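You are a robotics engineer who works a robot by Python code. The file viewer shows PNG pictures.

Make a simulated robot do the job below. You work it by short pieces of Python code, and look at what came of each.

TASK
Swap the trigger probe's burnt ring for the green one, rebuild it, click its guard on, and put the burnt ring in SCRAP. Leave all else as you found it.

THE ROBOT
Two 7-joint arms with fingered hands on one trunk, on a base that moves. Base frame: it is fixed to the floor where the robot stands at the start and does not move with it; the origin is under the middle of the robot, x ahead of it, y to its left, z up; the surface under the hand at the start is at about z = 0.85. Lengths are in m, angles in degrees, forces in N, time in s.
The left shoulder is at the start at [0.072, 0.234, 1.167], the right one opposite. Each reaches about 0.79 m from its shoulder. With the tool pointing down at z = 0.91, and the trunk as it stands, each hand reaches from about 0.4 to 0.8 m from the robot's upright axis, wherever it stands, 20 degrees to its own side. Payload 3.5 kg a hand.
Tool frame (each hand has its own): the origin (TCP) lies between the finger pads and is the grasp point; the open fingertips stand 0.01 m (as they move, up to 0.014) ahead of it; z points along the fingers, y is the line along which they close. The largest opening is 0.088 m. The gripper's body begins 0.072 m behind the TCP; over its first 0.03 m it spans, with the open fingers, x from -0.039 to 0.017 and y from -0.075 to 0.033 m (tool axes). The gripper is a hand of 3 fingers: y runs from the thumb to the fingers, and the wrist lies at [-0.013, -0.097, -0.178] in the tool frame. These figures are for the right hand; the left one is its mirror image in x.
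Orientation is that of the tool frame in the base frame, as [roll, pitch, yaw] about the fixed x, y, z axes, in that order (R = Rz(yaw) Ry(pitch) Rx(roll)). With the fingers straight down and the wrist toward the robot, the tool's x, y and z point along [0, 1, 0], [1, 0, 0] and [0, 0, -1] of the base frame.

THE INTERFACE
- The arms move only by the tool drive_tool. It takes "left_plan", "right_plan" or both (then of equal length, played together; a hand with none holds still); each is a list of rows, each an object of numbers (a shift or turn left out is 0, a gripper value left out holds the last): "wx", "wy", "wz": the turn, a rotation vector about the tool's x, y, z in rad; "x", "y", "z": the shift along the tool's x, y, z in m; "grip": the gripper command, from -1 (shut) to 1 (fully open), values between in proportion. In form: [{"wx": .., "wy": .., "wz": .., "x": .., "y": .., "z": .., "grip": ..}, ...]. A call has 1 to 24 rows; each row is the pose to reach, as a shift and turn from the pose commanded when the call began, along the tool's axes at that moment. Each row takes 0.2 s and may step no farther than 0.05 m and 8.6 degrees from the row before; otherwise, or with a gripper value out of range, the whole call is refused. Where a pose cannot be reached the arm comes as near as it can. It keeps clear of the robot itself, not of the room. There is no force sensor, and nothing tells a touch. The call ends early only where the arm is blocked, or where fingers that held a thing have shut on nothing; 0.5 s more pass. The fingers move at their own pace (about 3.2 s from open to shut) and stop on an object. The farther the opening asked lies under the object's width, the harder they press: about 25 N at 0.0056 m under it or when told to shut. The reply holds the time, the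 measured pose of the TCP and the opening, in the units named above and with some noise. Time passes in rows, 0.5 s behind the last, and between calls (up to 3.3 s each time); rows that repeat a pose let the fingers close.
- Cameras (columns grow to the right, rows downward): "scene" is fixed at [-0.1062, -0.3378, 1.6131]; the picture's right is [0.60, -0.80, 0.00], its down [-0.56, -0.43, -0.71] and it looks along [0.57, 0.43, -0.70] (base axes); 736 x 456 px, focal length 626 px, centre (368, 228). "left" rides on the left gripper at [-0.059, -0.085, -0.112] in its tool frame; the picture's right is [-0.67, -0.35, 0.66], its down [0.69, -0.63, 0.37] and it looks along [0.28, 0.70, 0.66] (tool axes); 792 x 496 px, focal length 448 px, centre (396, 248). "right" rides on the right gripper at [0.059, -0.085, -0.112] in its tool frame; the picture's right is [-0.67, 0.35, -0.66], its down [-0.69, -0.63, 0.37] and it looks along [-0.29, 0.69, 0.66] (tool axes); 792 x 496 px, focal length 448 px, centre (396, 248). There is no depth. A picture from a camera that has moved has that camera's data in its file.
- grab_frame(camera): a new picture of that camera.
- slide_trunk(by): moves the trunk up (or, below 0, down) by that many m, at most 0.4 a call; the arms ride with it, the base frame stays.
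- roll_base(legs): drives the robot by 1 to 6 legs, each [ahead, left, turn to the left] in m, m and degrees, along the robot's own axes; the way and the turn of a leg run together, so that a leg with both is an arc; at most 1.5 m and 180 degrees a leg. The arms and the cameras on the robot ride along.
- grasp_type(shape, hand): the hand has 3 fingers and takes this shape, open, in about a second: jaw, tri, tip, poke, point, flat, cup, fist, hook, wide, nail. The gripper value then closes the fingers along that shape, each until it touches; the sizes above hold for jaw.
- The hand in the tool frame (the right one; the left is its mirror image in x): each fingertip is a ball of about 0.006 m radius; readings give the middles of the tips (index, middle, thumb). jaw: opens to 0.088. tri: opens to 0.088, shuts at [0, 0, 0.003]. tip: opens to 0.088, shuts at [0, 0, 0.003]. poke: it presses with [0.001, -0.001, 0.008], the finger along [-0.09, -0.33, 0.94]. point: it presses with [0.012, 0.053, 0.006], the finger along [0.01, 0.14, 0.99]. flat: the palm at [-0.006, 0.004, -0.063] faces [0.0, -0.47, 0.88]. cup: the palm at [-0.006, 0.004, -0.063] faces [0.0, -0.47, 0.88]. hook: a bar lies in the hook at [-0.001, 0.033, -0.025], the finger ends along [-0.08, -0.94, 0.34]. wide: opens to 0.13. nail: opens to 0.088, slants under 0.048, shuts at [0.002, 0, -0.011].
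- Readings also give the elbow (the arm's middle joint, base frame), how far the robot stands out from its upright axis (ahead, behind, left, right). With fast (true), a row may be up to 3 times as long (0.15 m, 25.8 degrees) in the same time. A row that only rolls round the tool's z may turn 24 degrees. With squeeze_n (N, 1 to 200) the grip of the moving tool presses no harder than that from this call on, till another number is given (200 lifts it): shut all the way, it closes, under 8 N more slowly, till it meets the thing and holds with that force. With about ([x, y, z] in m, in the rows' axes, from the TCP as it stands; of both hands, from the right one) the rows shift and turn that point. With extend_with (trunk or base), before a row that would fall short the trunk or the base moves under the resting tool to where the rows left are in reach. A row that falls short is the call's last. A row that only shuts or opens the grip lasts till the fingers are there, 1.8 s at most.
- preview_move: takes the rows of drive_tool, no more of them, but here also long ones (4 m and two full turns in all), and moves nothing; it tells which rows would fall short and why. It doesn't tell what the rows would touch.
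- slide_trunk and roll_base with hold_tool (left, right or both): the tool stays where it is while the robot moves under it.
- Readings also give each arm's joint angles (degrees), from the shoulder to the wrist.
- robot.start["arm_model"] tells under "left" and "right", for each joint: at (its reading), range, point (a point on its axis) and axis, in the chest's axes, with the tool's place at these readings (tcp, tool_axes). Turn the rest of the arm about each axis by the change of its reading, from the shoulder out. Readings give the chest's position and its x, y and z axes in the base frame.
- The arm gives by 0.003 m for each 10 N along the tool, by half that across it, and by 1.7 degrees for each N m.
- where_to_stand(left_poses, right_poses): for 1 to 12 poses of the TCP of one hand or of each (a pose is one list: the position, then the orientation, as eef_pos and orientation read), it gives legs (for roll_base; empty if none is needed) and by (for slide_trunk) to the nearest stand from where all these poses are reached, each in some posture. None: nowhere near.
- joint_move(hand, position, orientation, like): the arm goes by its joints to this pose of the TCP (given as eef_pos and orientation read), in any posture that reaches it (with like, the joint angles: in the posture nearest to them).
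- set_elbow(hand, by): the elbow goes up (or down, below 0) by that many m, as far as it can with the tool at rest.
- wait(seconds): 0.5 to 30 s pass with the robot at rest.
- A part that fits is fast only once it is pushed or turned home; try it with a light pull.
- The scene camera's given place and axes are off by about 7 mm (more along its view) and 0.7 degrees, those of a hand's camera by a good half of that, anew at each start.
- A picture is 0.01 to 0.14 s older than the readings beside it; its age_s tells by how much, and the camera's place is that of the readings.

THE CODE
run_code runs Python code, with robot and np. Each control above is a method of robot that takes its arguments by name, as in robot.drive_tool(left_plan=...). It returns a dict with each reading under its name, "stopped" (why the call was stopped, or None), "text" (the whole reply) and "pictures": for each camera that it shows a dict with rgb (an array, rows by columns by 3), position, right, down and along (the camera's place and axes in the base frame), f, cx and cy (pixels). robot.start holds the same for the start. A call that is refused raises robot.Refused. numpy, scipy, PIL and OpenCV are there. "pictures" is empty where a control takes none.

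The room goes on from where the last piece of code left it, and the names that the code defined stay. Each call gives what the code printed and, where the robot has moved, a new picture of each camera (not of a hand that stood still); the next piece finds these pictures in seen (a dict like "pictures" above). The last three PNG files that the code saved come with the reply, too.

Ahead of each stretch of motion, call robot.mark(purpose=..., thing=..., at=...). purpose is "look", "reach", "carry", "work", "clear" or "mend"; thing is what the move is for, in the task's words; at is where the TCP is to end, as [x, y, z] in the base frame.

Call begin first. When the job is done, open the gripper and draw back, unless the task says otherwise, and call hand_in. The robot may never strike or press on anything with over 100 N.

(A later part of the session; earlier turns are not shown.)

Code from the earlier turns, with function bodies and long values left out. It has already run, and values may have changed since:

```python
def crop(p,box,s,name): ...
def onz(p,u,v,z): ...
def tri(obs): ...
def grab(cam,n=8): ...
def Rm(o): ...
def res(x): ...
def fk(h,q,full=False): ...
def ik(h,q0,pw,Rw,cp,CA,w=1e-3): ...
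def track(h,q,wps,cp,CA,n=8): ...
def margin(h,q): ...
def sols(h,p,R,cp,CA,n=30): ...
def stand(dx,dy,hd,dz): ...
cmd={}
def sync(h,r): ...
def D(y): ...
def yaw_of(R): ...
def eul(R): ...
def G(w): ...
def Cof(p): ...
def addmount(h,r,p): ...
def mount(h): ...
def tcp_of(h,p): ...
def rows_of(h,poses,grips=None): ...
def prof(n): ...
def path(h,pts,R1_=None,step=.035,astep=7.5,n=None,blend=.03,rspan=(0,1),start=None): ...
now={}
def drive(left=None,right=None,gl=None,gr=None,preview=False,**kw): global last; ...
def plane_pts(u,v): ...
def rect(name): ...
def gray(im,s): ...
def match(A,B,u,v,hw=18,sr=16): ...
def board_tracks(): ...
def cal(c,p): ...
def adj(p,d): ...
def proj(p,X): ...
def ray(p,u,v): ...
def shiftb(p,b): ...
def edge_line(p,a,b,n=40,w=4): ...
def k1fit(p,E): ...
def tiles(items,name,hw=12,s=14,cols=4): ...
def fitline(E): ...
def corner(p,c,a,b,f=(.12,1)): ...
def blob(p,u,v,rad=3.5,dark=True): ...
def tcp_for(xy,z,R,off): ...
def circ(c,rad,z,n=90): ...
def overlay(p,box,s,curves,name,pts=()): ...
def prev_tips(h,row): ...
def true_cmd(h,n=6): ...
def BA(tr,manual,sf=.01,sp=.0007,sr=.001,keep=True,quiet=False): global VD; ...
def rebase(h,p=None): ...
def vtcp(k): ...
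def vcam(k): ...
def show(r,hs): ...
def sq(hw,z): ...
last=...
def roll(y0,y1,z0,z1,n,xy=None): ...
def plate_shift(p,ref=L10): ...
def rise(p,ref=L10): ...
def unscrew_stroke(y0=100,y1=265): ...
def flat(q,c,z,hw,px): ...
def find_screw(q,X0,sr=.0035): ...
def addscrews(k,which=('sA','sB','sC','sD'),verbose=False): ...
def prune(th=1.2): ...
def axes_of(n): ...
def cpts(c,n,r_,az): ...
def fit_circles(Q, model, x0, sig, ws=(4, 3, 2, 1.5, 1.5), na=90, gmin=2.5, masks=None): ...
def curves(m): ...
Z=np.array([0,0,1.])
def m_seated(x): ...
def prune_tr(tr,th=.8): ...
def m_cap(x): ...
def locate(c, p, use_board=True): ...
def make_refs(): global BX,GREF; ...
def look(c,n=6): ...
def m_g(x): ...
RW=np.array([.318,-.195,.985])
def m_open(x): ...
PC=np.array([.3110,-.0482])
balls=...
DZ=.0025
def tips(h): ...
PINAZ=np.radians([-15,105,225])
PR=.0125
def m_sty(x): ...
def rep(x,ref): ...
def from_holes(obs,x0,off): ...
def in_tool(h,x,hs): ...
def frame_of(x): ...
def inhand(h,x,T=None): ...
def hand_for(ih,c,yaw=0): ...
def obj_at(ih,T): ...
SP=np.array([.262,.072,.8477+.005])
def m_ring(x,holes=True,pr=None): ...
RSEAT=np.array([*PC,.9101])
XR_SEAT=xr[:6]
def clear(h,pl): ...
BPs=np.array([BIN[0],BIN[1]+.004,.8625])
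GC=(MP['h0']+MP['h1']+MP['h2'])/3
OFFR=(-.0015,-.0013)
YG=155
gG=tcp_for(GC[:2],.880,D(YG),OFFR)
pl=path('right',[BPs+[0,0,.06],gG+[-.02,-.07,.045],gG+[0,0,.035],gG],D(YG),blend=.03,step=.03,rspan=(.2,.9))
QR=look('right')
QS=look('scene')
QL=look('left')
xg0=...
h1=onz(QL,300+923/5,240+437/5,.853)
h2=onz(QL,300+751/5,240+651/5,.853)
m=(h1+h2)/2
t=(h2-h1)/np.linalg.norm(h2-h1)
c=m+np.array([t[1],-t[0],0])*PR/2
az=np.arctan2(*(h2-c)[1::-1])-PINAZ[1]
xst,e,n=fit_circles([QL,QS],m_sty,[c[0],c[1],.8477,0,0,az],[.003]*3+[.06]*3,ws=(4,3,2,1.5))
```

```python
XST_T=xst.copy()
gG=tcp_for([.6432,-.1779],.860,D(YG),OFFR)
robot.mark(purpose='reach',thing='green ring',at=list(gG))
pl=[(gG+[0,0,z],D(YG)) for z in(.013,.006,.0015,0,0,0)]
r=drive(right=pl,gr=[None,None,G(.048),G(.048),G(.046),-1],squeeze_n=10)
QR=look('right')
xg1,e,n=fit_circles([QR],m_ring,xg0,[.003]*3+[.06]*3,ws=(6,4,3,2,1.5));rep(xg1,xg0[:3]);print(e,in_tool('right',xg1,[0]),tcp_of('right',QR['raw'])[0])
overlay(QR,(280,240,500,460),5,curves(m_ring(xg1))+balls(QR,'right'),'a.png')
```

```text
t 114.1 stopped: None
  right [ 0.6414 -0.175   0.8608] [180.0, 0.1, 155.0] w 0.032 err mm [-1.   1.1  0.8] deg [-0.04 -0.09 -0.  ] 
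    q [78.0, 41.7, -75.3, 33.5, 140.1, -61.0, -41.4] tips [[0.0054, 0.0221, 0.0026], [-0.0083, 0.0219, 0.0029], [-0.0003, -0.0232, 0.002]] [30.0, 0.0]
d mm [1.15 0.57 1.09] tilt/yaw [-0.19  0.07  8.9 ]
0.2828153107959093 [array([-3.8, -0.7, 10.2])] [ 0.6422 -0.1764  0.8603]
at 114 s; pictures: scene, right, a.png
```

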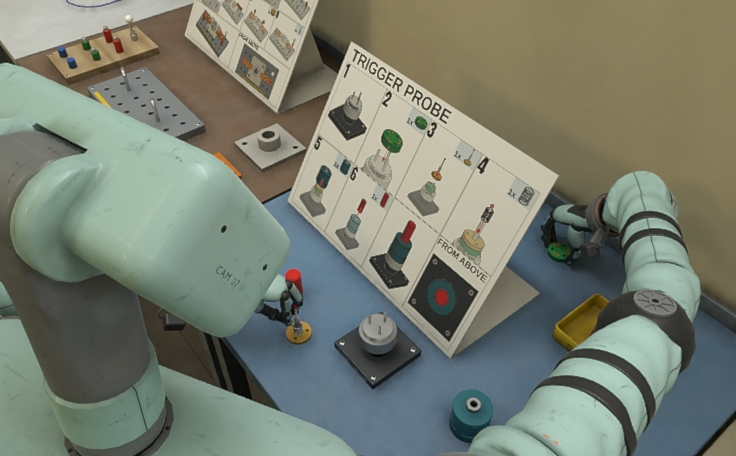

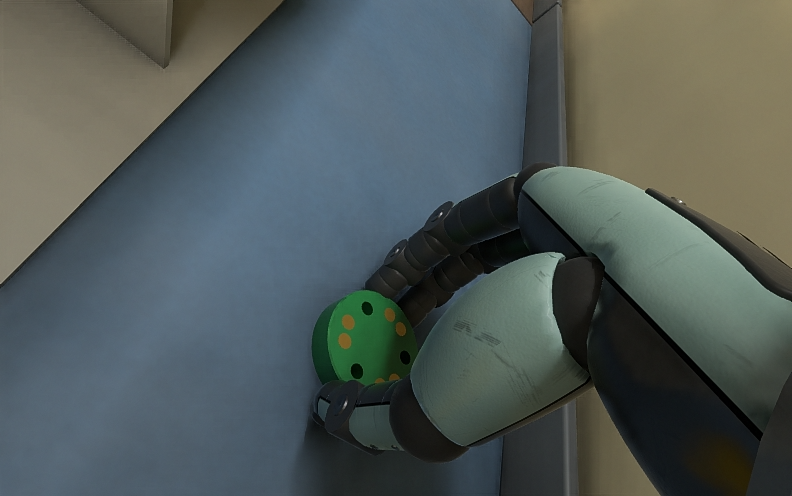

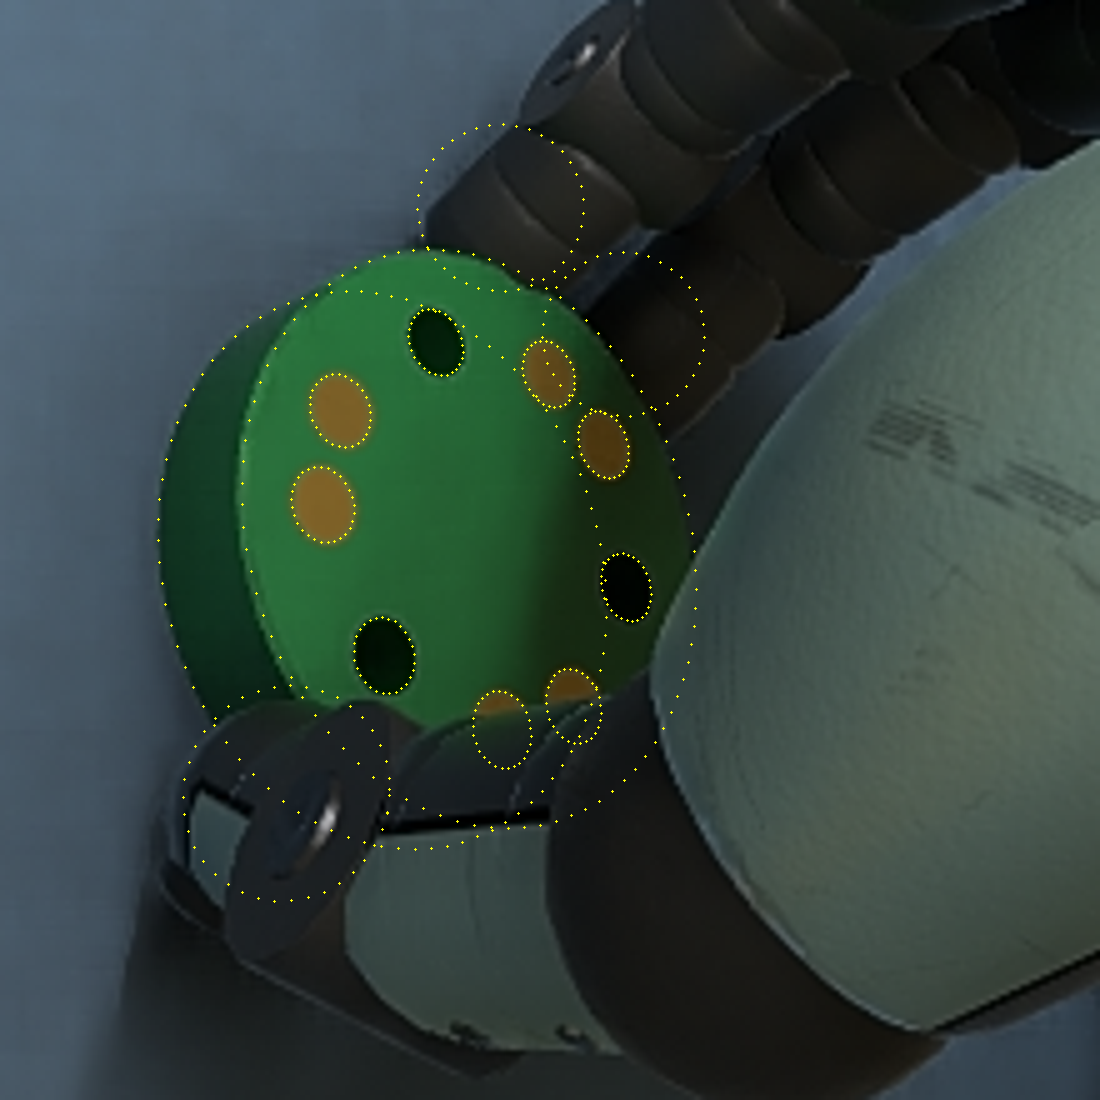

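```python
def camT(h,q): return q['tcp'] if 'tcp' in q else tcp_of(h,q['raw'])
IHG=inhand('right',xg1,camT('right',QR))
robot.mark(purpose='carry',thing='green ring',at=[*PC,.922])
r=drive(right=[(gG+[0,0,z],D(YG)) for z in(.004,.012,.02)])
QR=look('right');xi=obj_at(IHG,camT('right',QR))
xg2,e,n=fit_circles([QR],m_ring,xi,[.003]*3+[.06]*3,ws=(6,4,3,2,1.5));rep(xg2,xi[:3]);print(e,n)
if e<.4 and np.linalg.norm(xg2[:3]-xi[:3])<.002 and r['right_gripper_width']>.028:
    IHG=inhand('right',xg2,camT('right',QR));print(IHG[0])
    pT,RT=hand_for(IHG,[*PC,.934]);print(pT,eul(RT))
    pl=path('right',[gG+[0,0,.045],gG+[-.03,-.09,.07],[.36,-.235,.965],[.305,-.10,.97],pT+[0,0,.02],pT],RT,blend=.045,step=.04,rspan=(.4,.9))
    print(clear('right',pl));_=drive(right=pl,preview=True)
    if 'every row' in _['text'] and clear('right',pl).min()>.015:
        r=drive(right=pl)
        QL=look('left');QR=look('right');xi=obj_at(IHG,camT('right',QR))
        xr,e,n=fit_circles([QL,QR],m_ring,xi,[.003]*3+[.1]*3,ws=(6,4,3,2,1.5));rep(xi,RSEAT);rep(xr,RSEAT);print(e,QR['n'])
        overlay(QR,(260,240,500,460),5,curves(m_ring(xr)),'a.png');overlay(QL,(240,0,460,200),5,curves(m_ring(xr)),'b.png',cpts(np.r_[PC,.9285],Z,PR,PINAZ));crop(QR,(140,30,380,230),5,'c.png')
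```

```text
t 115.2 stopped: None
  right [ 0.6412 -0.1774  0.8788] [180.0, 0.1, 155.0] w 0.0311 err mm [-1.2 -1.3 -1.2] deg [-0.04 -0.09 -0.  ] 
    q [79.4, 44.1, -75.4, 37.1, 139.3, -61.7, -38.4] tips [[0.0052, 0.022, 0.004], [-0.0083, 0.0219, 0.0029], [-0.0001, -0.0222, 0.0036]] [30.0, 0.0]
d mm [-0.01 -0.08  0.02] tilt/yaw [-1.26  0.91  8.47]
0.2711190503826267 295
[-0.0024  0.0002  0.0121]
[ 0.3091 -0.0473  0.9462] [179.7   -1.51 146.69]
[0.029 0.053 0.083 0.067 0.039 0.02  0.024 0.029 0.036 0.042 0.045 0.061
 0.081 0.094 0.095 0.088]
every row is in reach
right fingertips at the last pose, as now bent (base frame): [[0.317, -0.026, 0.942], [0.329, -0.034, 0.943], [0.297, -0.065, 0.943]]
t 119.6 stopped: None
  right [ 0.3092 -0.0483  0.9465] [179.8, -1.7, 146.7] w 0.031 err mm [ 0.1 -1.   0.3] deg [0.02 0.21 0.01] 
    q [85.4, 59.5, -79.2, 134.1, 71.4, -69.4, 82.4] tips [[0.005, 0.0216, 0.0035], [-0.0083, 0.0219, 0.0029], [0.0013, -0.0232, 0.0024]] [60.0, -130.0]
d mm [ 1.02 -0.42 23.86] tilt/yaw [ 0.12  0.16 -0.05]
d mm [ 0.43 -0.54 24.24] tilt/yaw [ 0.98 -0.09 -0.04]
0.4336980230044736 3
at 120 s; pictures: scene, right, a.png, b.png, c.png
```

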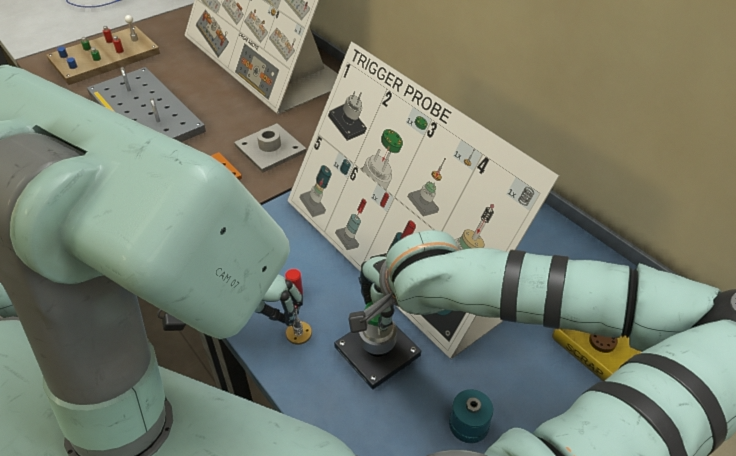

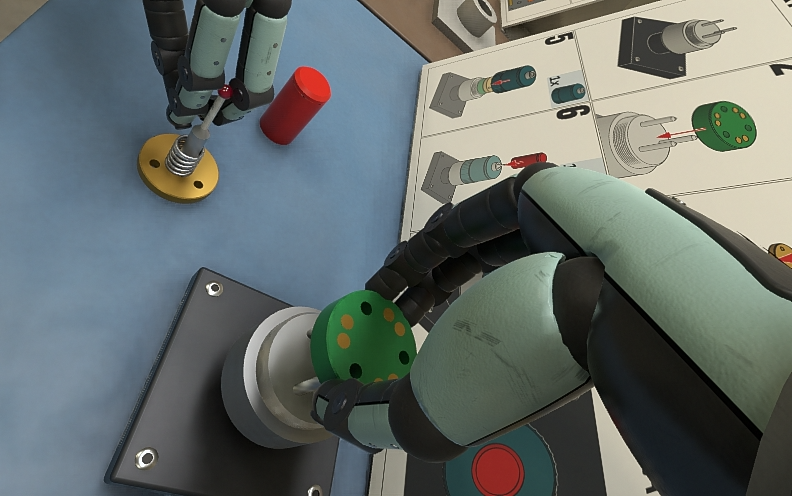

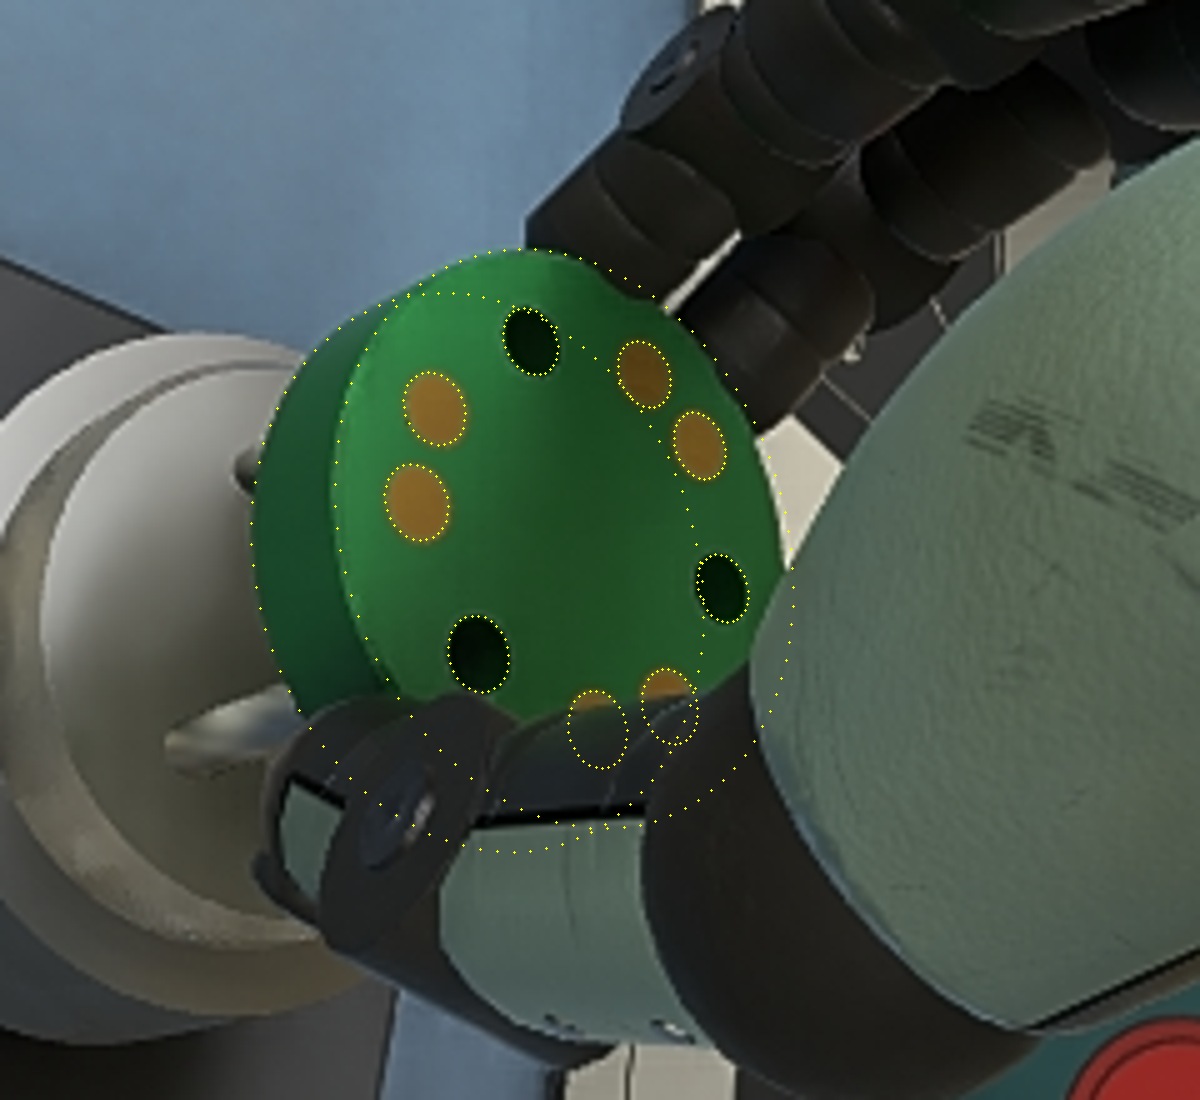

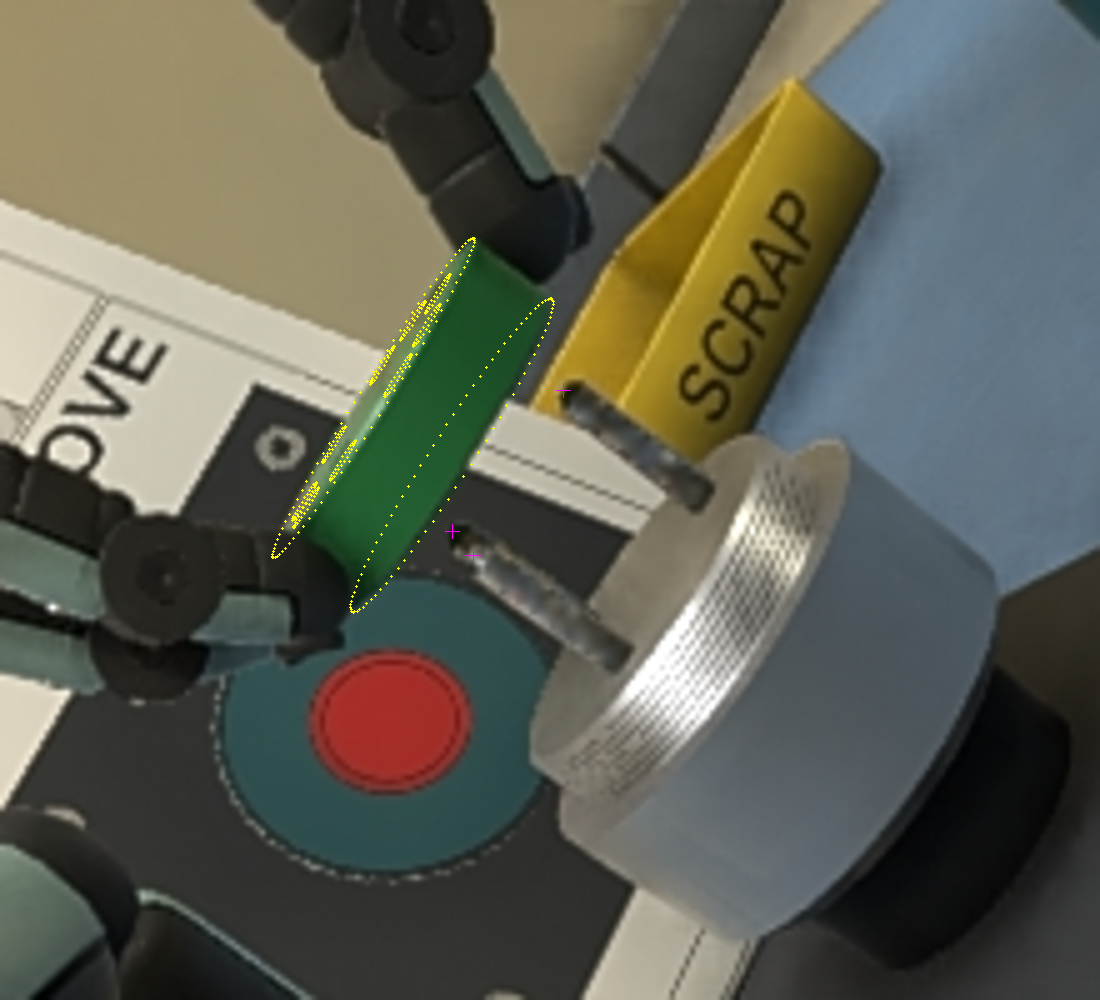

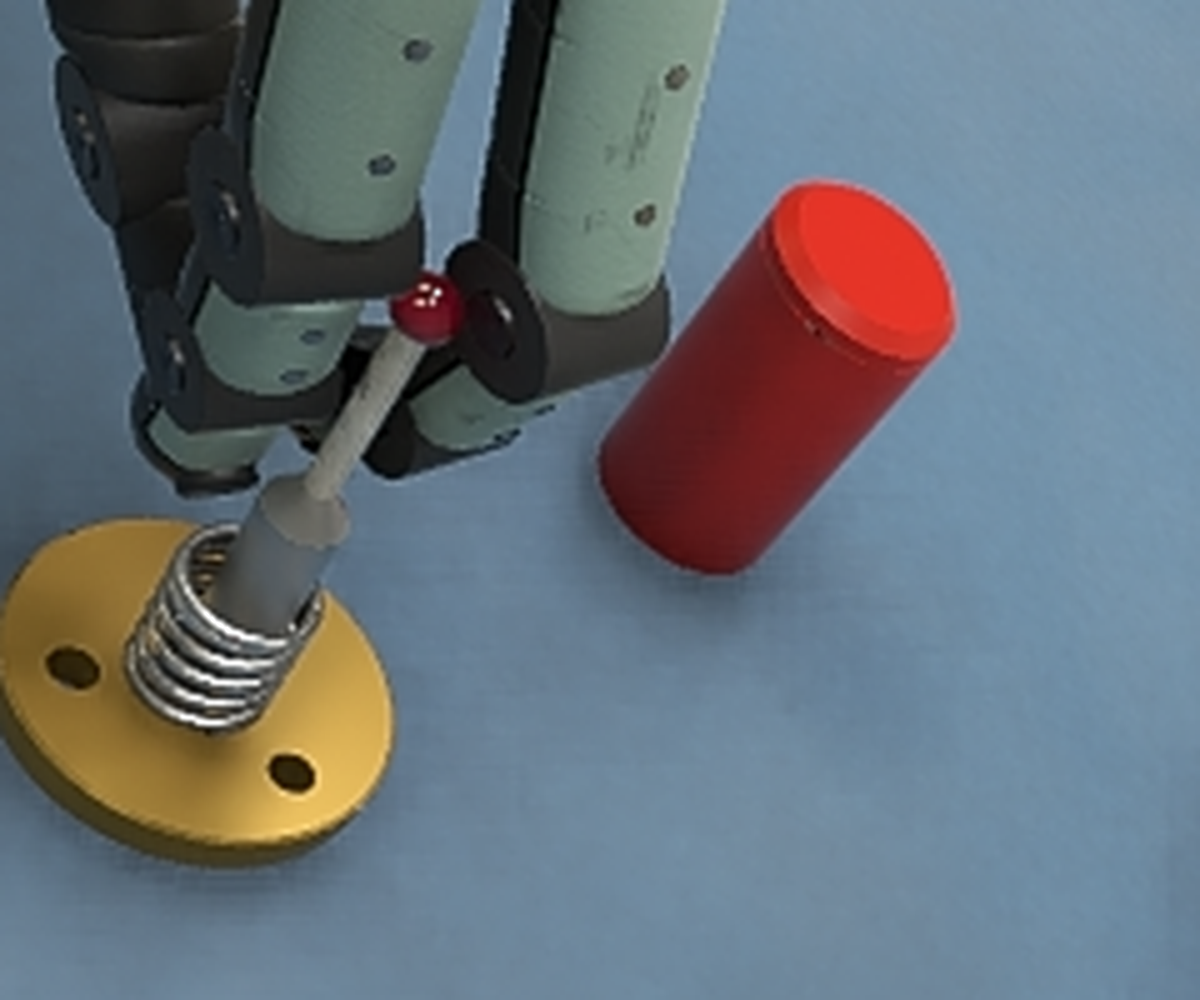

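```python
XST_T,e,n=fit_circles([QL,QR],m_sty,XST_T,[.003]*3+[.06]*3,ws=(4,3,2,1.5));print('stylus',XST_T[:3],np.degrees(XST_T[3:]),e)
p0,RT=cmd['right'];p0=p0+[-.0004,.0002,0]
robot.mark(purpose='carry',thing='green ring',at=list(p0-[0,0,.0245]))
r=drive(right=[(p0-[0,0,z],RT) for z in(.003,.0055,.0075,.0095,.0115)])
QL=look('left');QR=look('right');xi=obj_at(IHG,camT('right',QR))
xr,e,n=fit_circles([QL,QR],m_ring,xi,[.003]*3+[.1]*3,ws=(6,4,3,2,1.5));rep(xr,RSEAT);print(e)
if xr[2]-RSEAT[2]<.0145 and np.abs(xr[3:5]).max()<.06 and e<.6:
    dz=xr[2]-XR_SEAT[2];p1=cmd['right'][0]
    r=drive(right=[(p1-[0,0,(dz+.0003)*t],RT) for t in(.25,.55,.82,1)])
    QL=look('left');QR=look('right');xi=obj_at(IHG,camT('right',QR))
    xr,e,n=fit_circles([QL,QR],lambda x:m_ring(x,False),xi,[.003]*3+[.1]*3,ws=(6,4,3,2,1.5));rep(xr,RSEAT);print(e)
crop(QR,(260,240,500,460),5,'a.png');crop(QL,(240,0,460,200),5,'b.png')
```

```text
stylus [0.2661 0.0621 0.8481] [ -0.9821   0.3174 -27.7899] 0.3062606620175931
t 120.9 stopped: None
  right [ 0.3087 -0.0468  0.9337] [179.8, -1.7, 146.7] w 0.031 err mm [ 0.   0.3 -1. ] deg [0.02 0.21 0.01] 
    q [83.5, 58.5, -79.8, 133.7, 68.8, -69.3, 82.7] tips [[0.005, 0.0216, 0.0035], [-0.0083, 0.0219, 0.0029], [0.0013, -0.0232, 0.0024]] [60.0, -140.0]
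d mm [-0.2  -0.2  11.78] tilt/yaw [ 1.11 -0.1   0.06]
0.42004545594590403
t 122.1 stopped: None
  right [ 0.3095 -0.0469  0.9214] [179.8, -1.7, 146.7] w 0.031 err mm [ 0.8  0.2 -0.9] deg [0.02 0.21 0.01] 
    q [81.7, 57.9, -80.4, 133.2, 66.3, -69.0, 82.8] tips [[0.005, 0.0216, 0.0035], [-0.0083, 0.0219, 0.0029], [0.0013, -0.0232, 0.0024]] [60.0, -150.0]
d mm [ 0.16 -0.57 -0.3 ] tilt/yaw [-0.32  0.95 -0.01]
0.3465782607632309
at 122 s; pictures: scene, right, a.png, b.png
```

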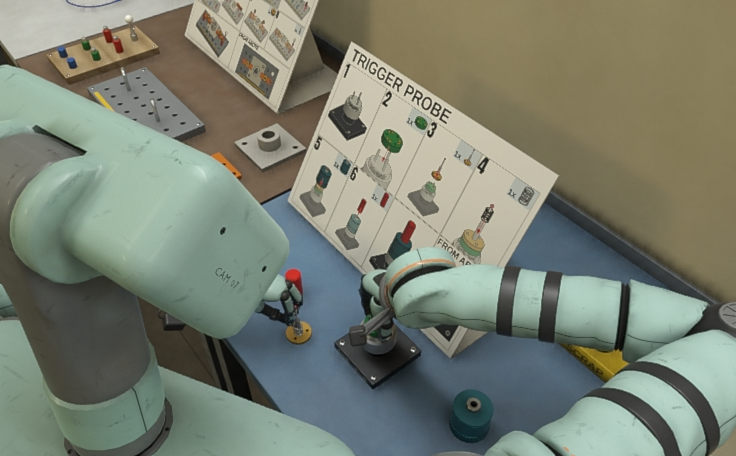

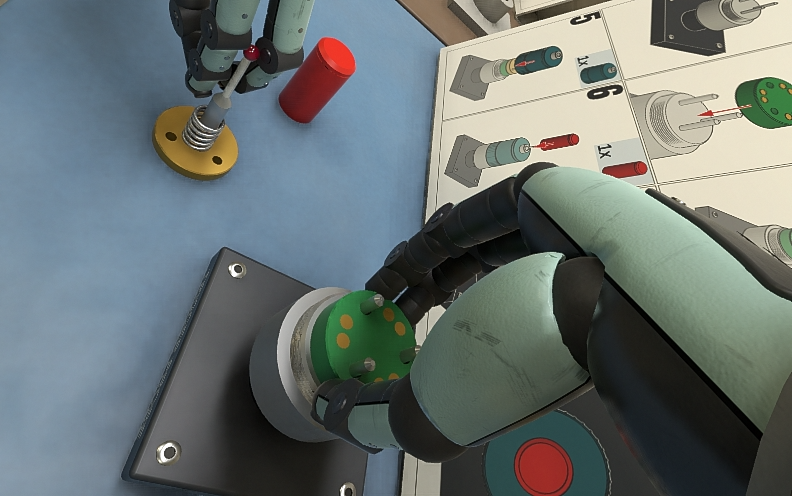

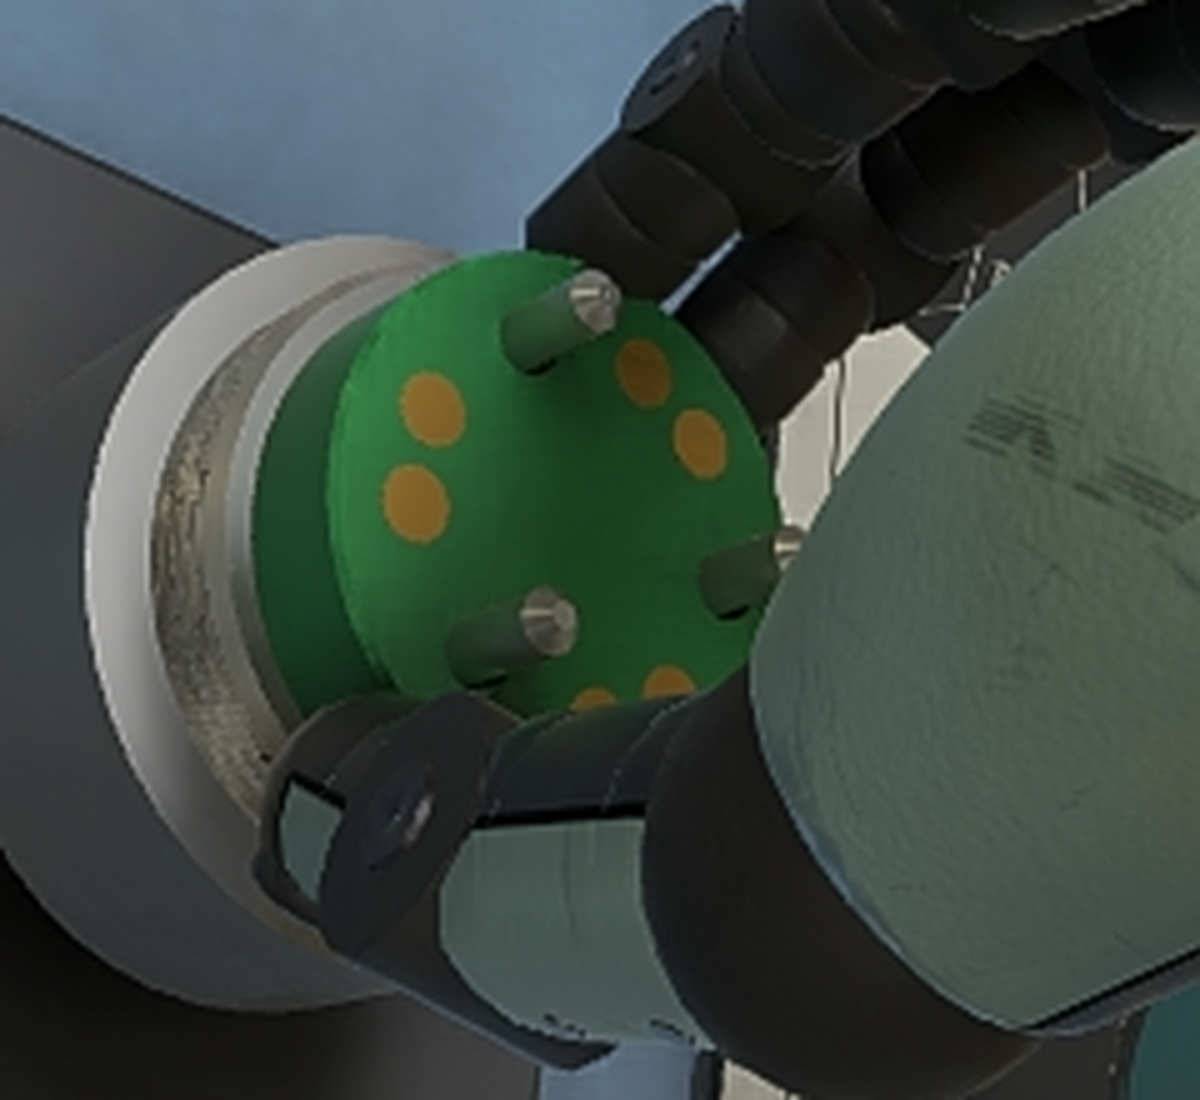

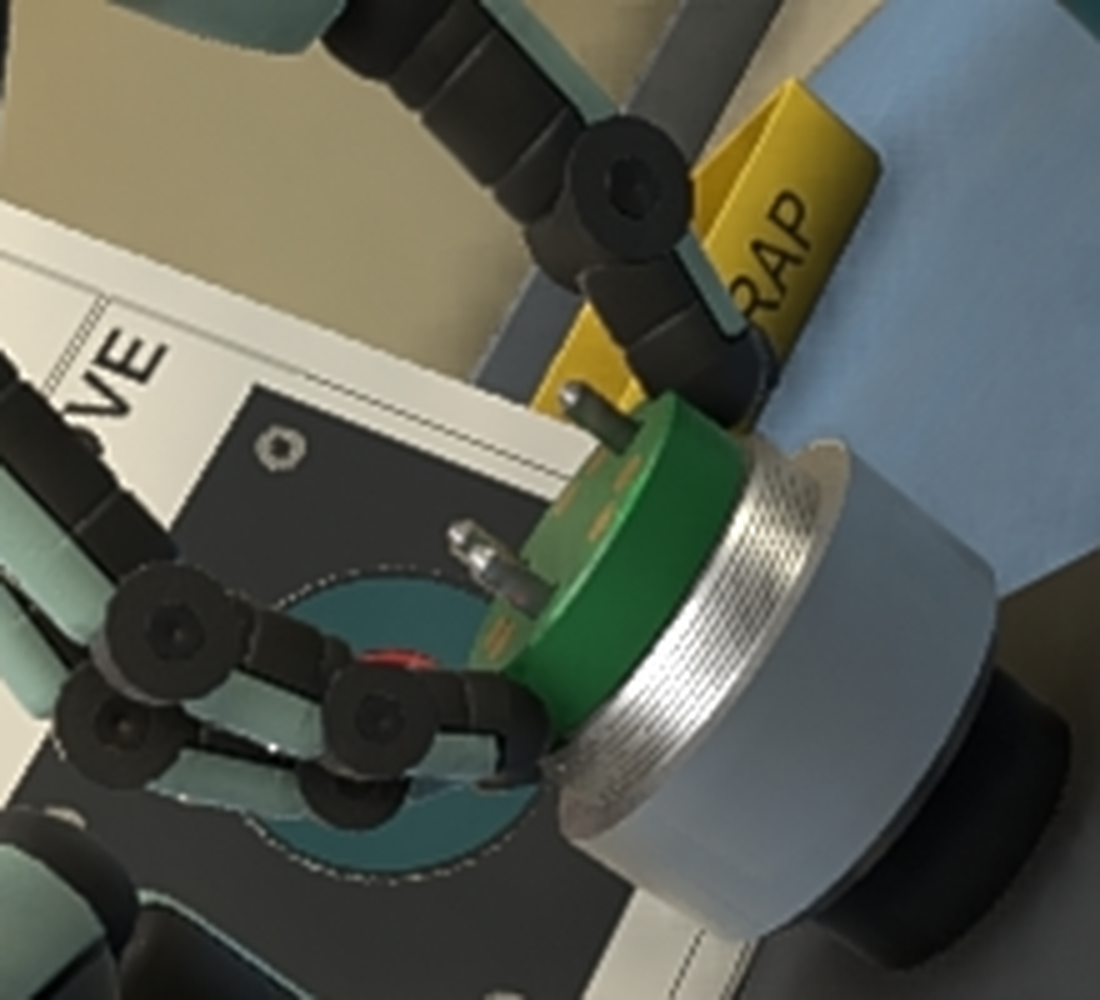

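```python
robot.mark(purpose='clear',thing='green ring',at=list(RW))
p0=cmd['right'][0]
pl=[cmd['right']]+path('right',[p0+[0,0,.05],RW],D(168),step=.028,rspan=(.2,1))
r=drive(right=pl,gr=G(.066))
QR=look('right');QL=look('left')
xr,e,n=fit_circles([QL,QR],lambda x:m_ring(x,False),XR_SEAT,[.003]*3+[.1]*3);rep(xr,RSEAT)
YP=18
p0=cmd['left'][0];top=np.r_[XST_T[:2],.936]
pl=path('left',[p0+[-.008,.011,.004],p0+[-.009,.012,.048],top],D(YP),step=.014,blend=.015,rspan=(.35,1))
_=drive(left=pl,preview=True)
if 'every row' in _['text']:
    robot.mark(purpose='mend',thing='stylus with its spring',at=[*XST_T[:2],.884])
    r=drive(left=pl)
    QR=look('right');QL=look('left');QS=look('scene')
    xs2,e,n=fit_circles([QL,QR],m_sty,XST_T,[.003]*3+[.06]*3,ws=(4,3,2,1.5));rep(xs2,XST_T[:3]);print(e)
    if np.linalg.norm(xs2[:3]-XST_T[:3])<.003 and e<.5:
        r=robot.grasp_type(shape='tip',hand='left');last=r;show(r,['left'])
        QR=look('right');QL=look('left');QS=look('scene')
    crop(QS,(235,225,345,355),8,'b.png')
```

```text
t 125.8 stopped: None
  right [ 0.3185 -0.196   0.986 ] [179.9, -0.2, 168.0] w 0.0678 err mm [ 0.5 -1.   1. ] deg [ 0.14  0.17 -0.  ] 
    q [79.3, 96.3, -74.1, 138.0, 110.1, -45.9, 6.8] tips [[0.0052, 0.0397, 0.0036], [-0.0095, 0.0391, 0.0036], [0.0003, -0.0403, 0.0029]] [10.0, -80.0]
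d mm [ 0.14 -0.43 -0.27] tilt/yaw [-0.74  0.59  0.07]
every row is in reach
left fingertips at the last pose, as now bent (base frame): [[0.262, 0.059, 0.933], [0.275, 0.064, 0.933], [0.265, 0.068, 0.934]]
t 127.6 stopped: None
  left [0.2662 0.0622 0.9373] [-179.9, -0.2, 17.5] w 0.0 err mm [0.1 0.1 1.3] deg [ 0.16 -0.16 -0.5 ] 
    q [56.4, 52.2, -45.7, 123.6, 106.0, -81.0, 9.4] tips [[-0.0048, 0.0019, 0.0025], [0.0093, 0.0012, 0.0031], [0.0009, -0.0051, 0.0024]] [100.0, -100.0]
d mm [-0.21  0.21 -0.41] tilt/yaw [  0.82   0.03 -27.3 ]
0.29748213147866065
t 128.5 stopped: None
  left [0.2659 0.0623 0.9369] [179.9, -0.2, 17.8] w 0.0792 err mm [-0.2  0.2  0.9] deg [-0.03 -0.22 -0.2 ] 
    q [56.2, 52.2, -45.6, 123.7, 105.8, -80.9, 9.3] tips [[-0.0011, 0.0453, 0.0026], [0.0067, -0.0042, -0.0389], [0.0, -0.0468, 0.0017]] None
at 130 s; pictures: scene, right, left, b.png
```

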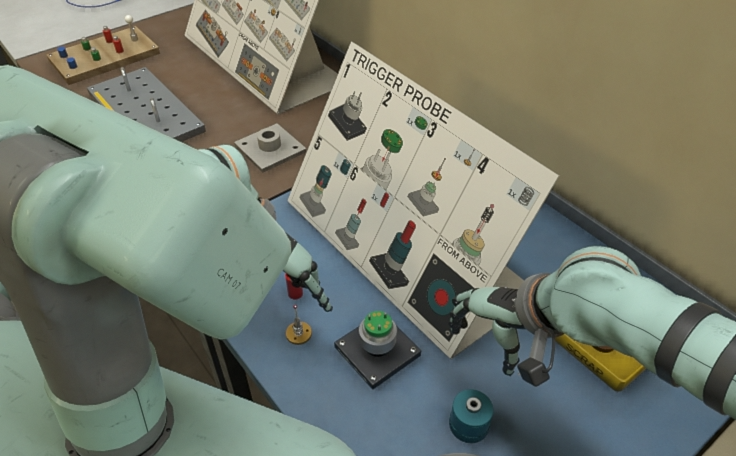

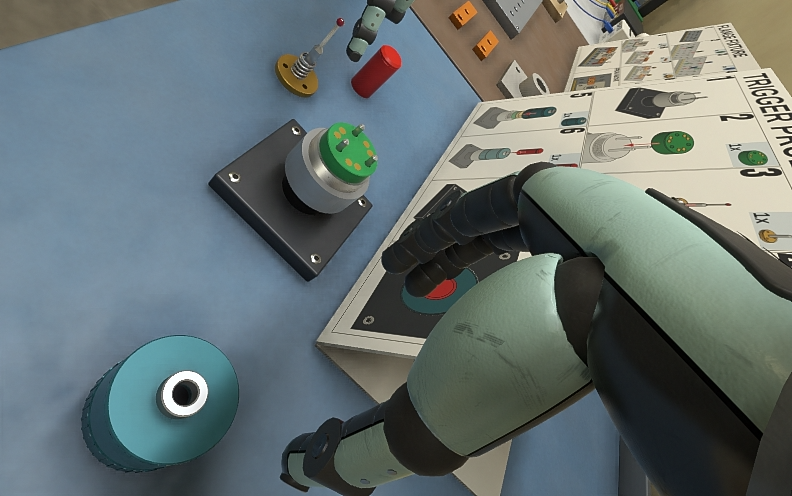

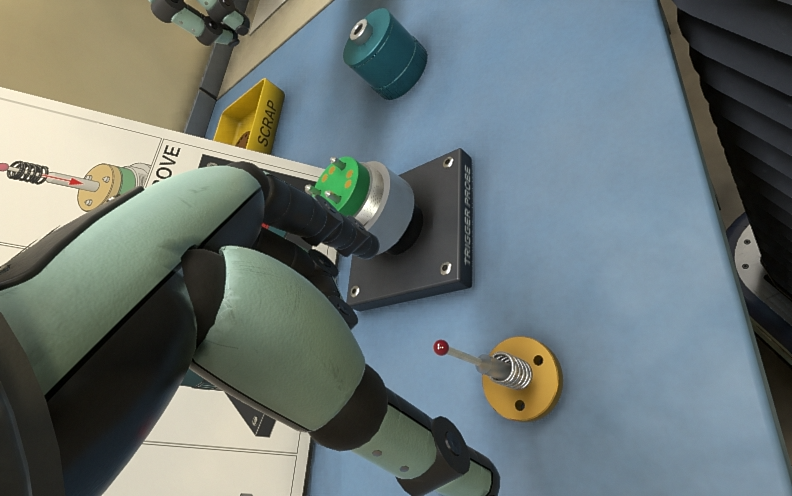

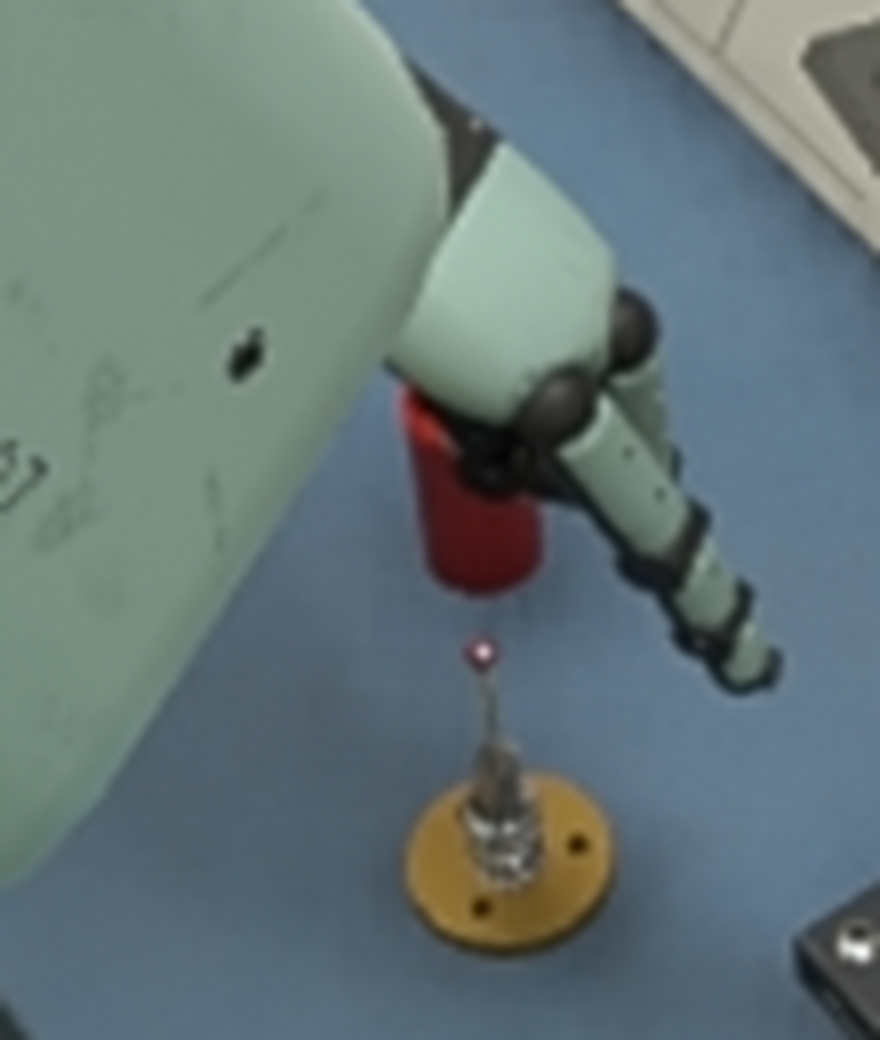

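```python
print((prev_tips('left',{'x':0})-now['left'][0])@now['left'][1])
XST_T,e,n=fit_circles([QL,QR],m_sty,xs2,[.003]*3+[.002]*2+[.06],ws=(3,2,1.5));print(XST_T,QL['tcp'][0],tri([(QL,441.3,347.5),(QR,340.5,22.5)]))
TIL=Rm([0,-12,0]);RP_=D(YP)@TIL;print('stylus up in tool',RP_.T@Z)
ZG=.8477+.0315+DZ
gS=np.r_[XST_T[:2],ZG]-RP_@[-.0003,0,.003]
robot.mark(purpose='reach',thing='stylus with its spring',at=list(gS))
pl=path('left',[gS],RP_,n=9,rspan=(0,.6))
_=drive(left=pl,preview=True)
if 'every row' in _['text'] and (RP_.T@Z)[0]<0:
    r=drive(left=pl,gl=G(.02))
    QR=look('right');QL=look('left');QS=look('scene');print(QL['tcp'][0],gS)
    xs2,e,n=fit_circles([QL,QR],m_sty,XST_T,[.003]*3+[.06]*3,ws=(4,3,2,1.5));rep(xs2,XST_T[:3]);print(in_tool('left',xs2,[0,.0315,.066]))
    overlay(QL,(300,240,540,440),5,balls(QL,'left'),'a.png');overlay(QR,(260,0,380,110),9,balls(QR,'left'),'b.png');crop(QS,(245,255,345,355),9,'c.png')
```

```text
[[ 0.0002  0.0487  0.003 ]
 [ 0.0077 -0.0035 -0.0381]
 [ 0.0004 -0.05    0.0018]]
[ 0.2658  0.0623  0.8477  0.0112  0.0007 -0.4796] [0.2662 0.0621 0.9373] (array([0.266 , 0.0621, 0.9134]), [array([-0.3,  0.1]), array([-0.2, -0. ])])
stylus up in tool [-0.2079  0.     -0.9781]
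every row is in reach
left fingertips at the last pose, as now bent (base frame): [[0.281, 0.016, 0.882], [0.28, 0.07, 0.921], [0.251, 0.111, 0.883]]
t 134.9 stopped: None
  left [0.2684 0.0623 0.8849] [180.0, 11.6, 17.6] w 0.0194 err mm [ 1.7 -0.3  0.3] deg [ 0.12 -0.38 -0.4 ] 
    q [52.3, 47.7, -48.0, 111.9, 113.2, -81.8, 1.8] tips [[0.0006, 0.0153, 0.0041], [0.0067, -0.0033, -0.0379], [0.0002, -0.0163, 0.0027]] [80.0, -110.0]
[0.2689 0.0629 0.8853] [0.2667 0.0626 0.8846]
d mm [-0.01  0.05  0.3 ] tilt/yaw [  0.82  -1.4  -26.67]
[array([ 4.5, -0.8, 34.2]), array([-1.6,  0. ,  3.3]), array([ -8.3,   1. , -30.5])]
at 135 s; pictures: scene, left, a.png, b.png, c.png
```

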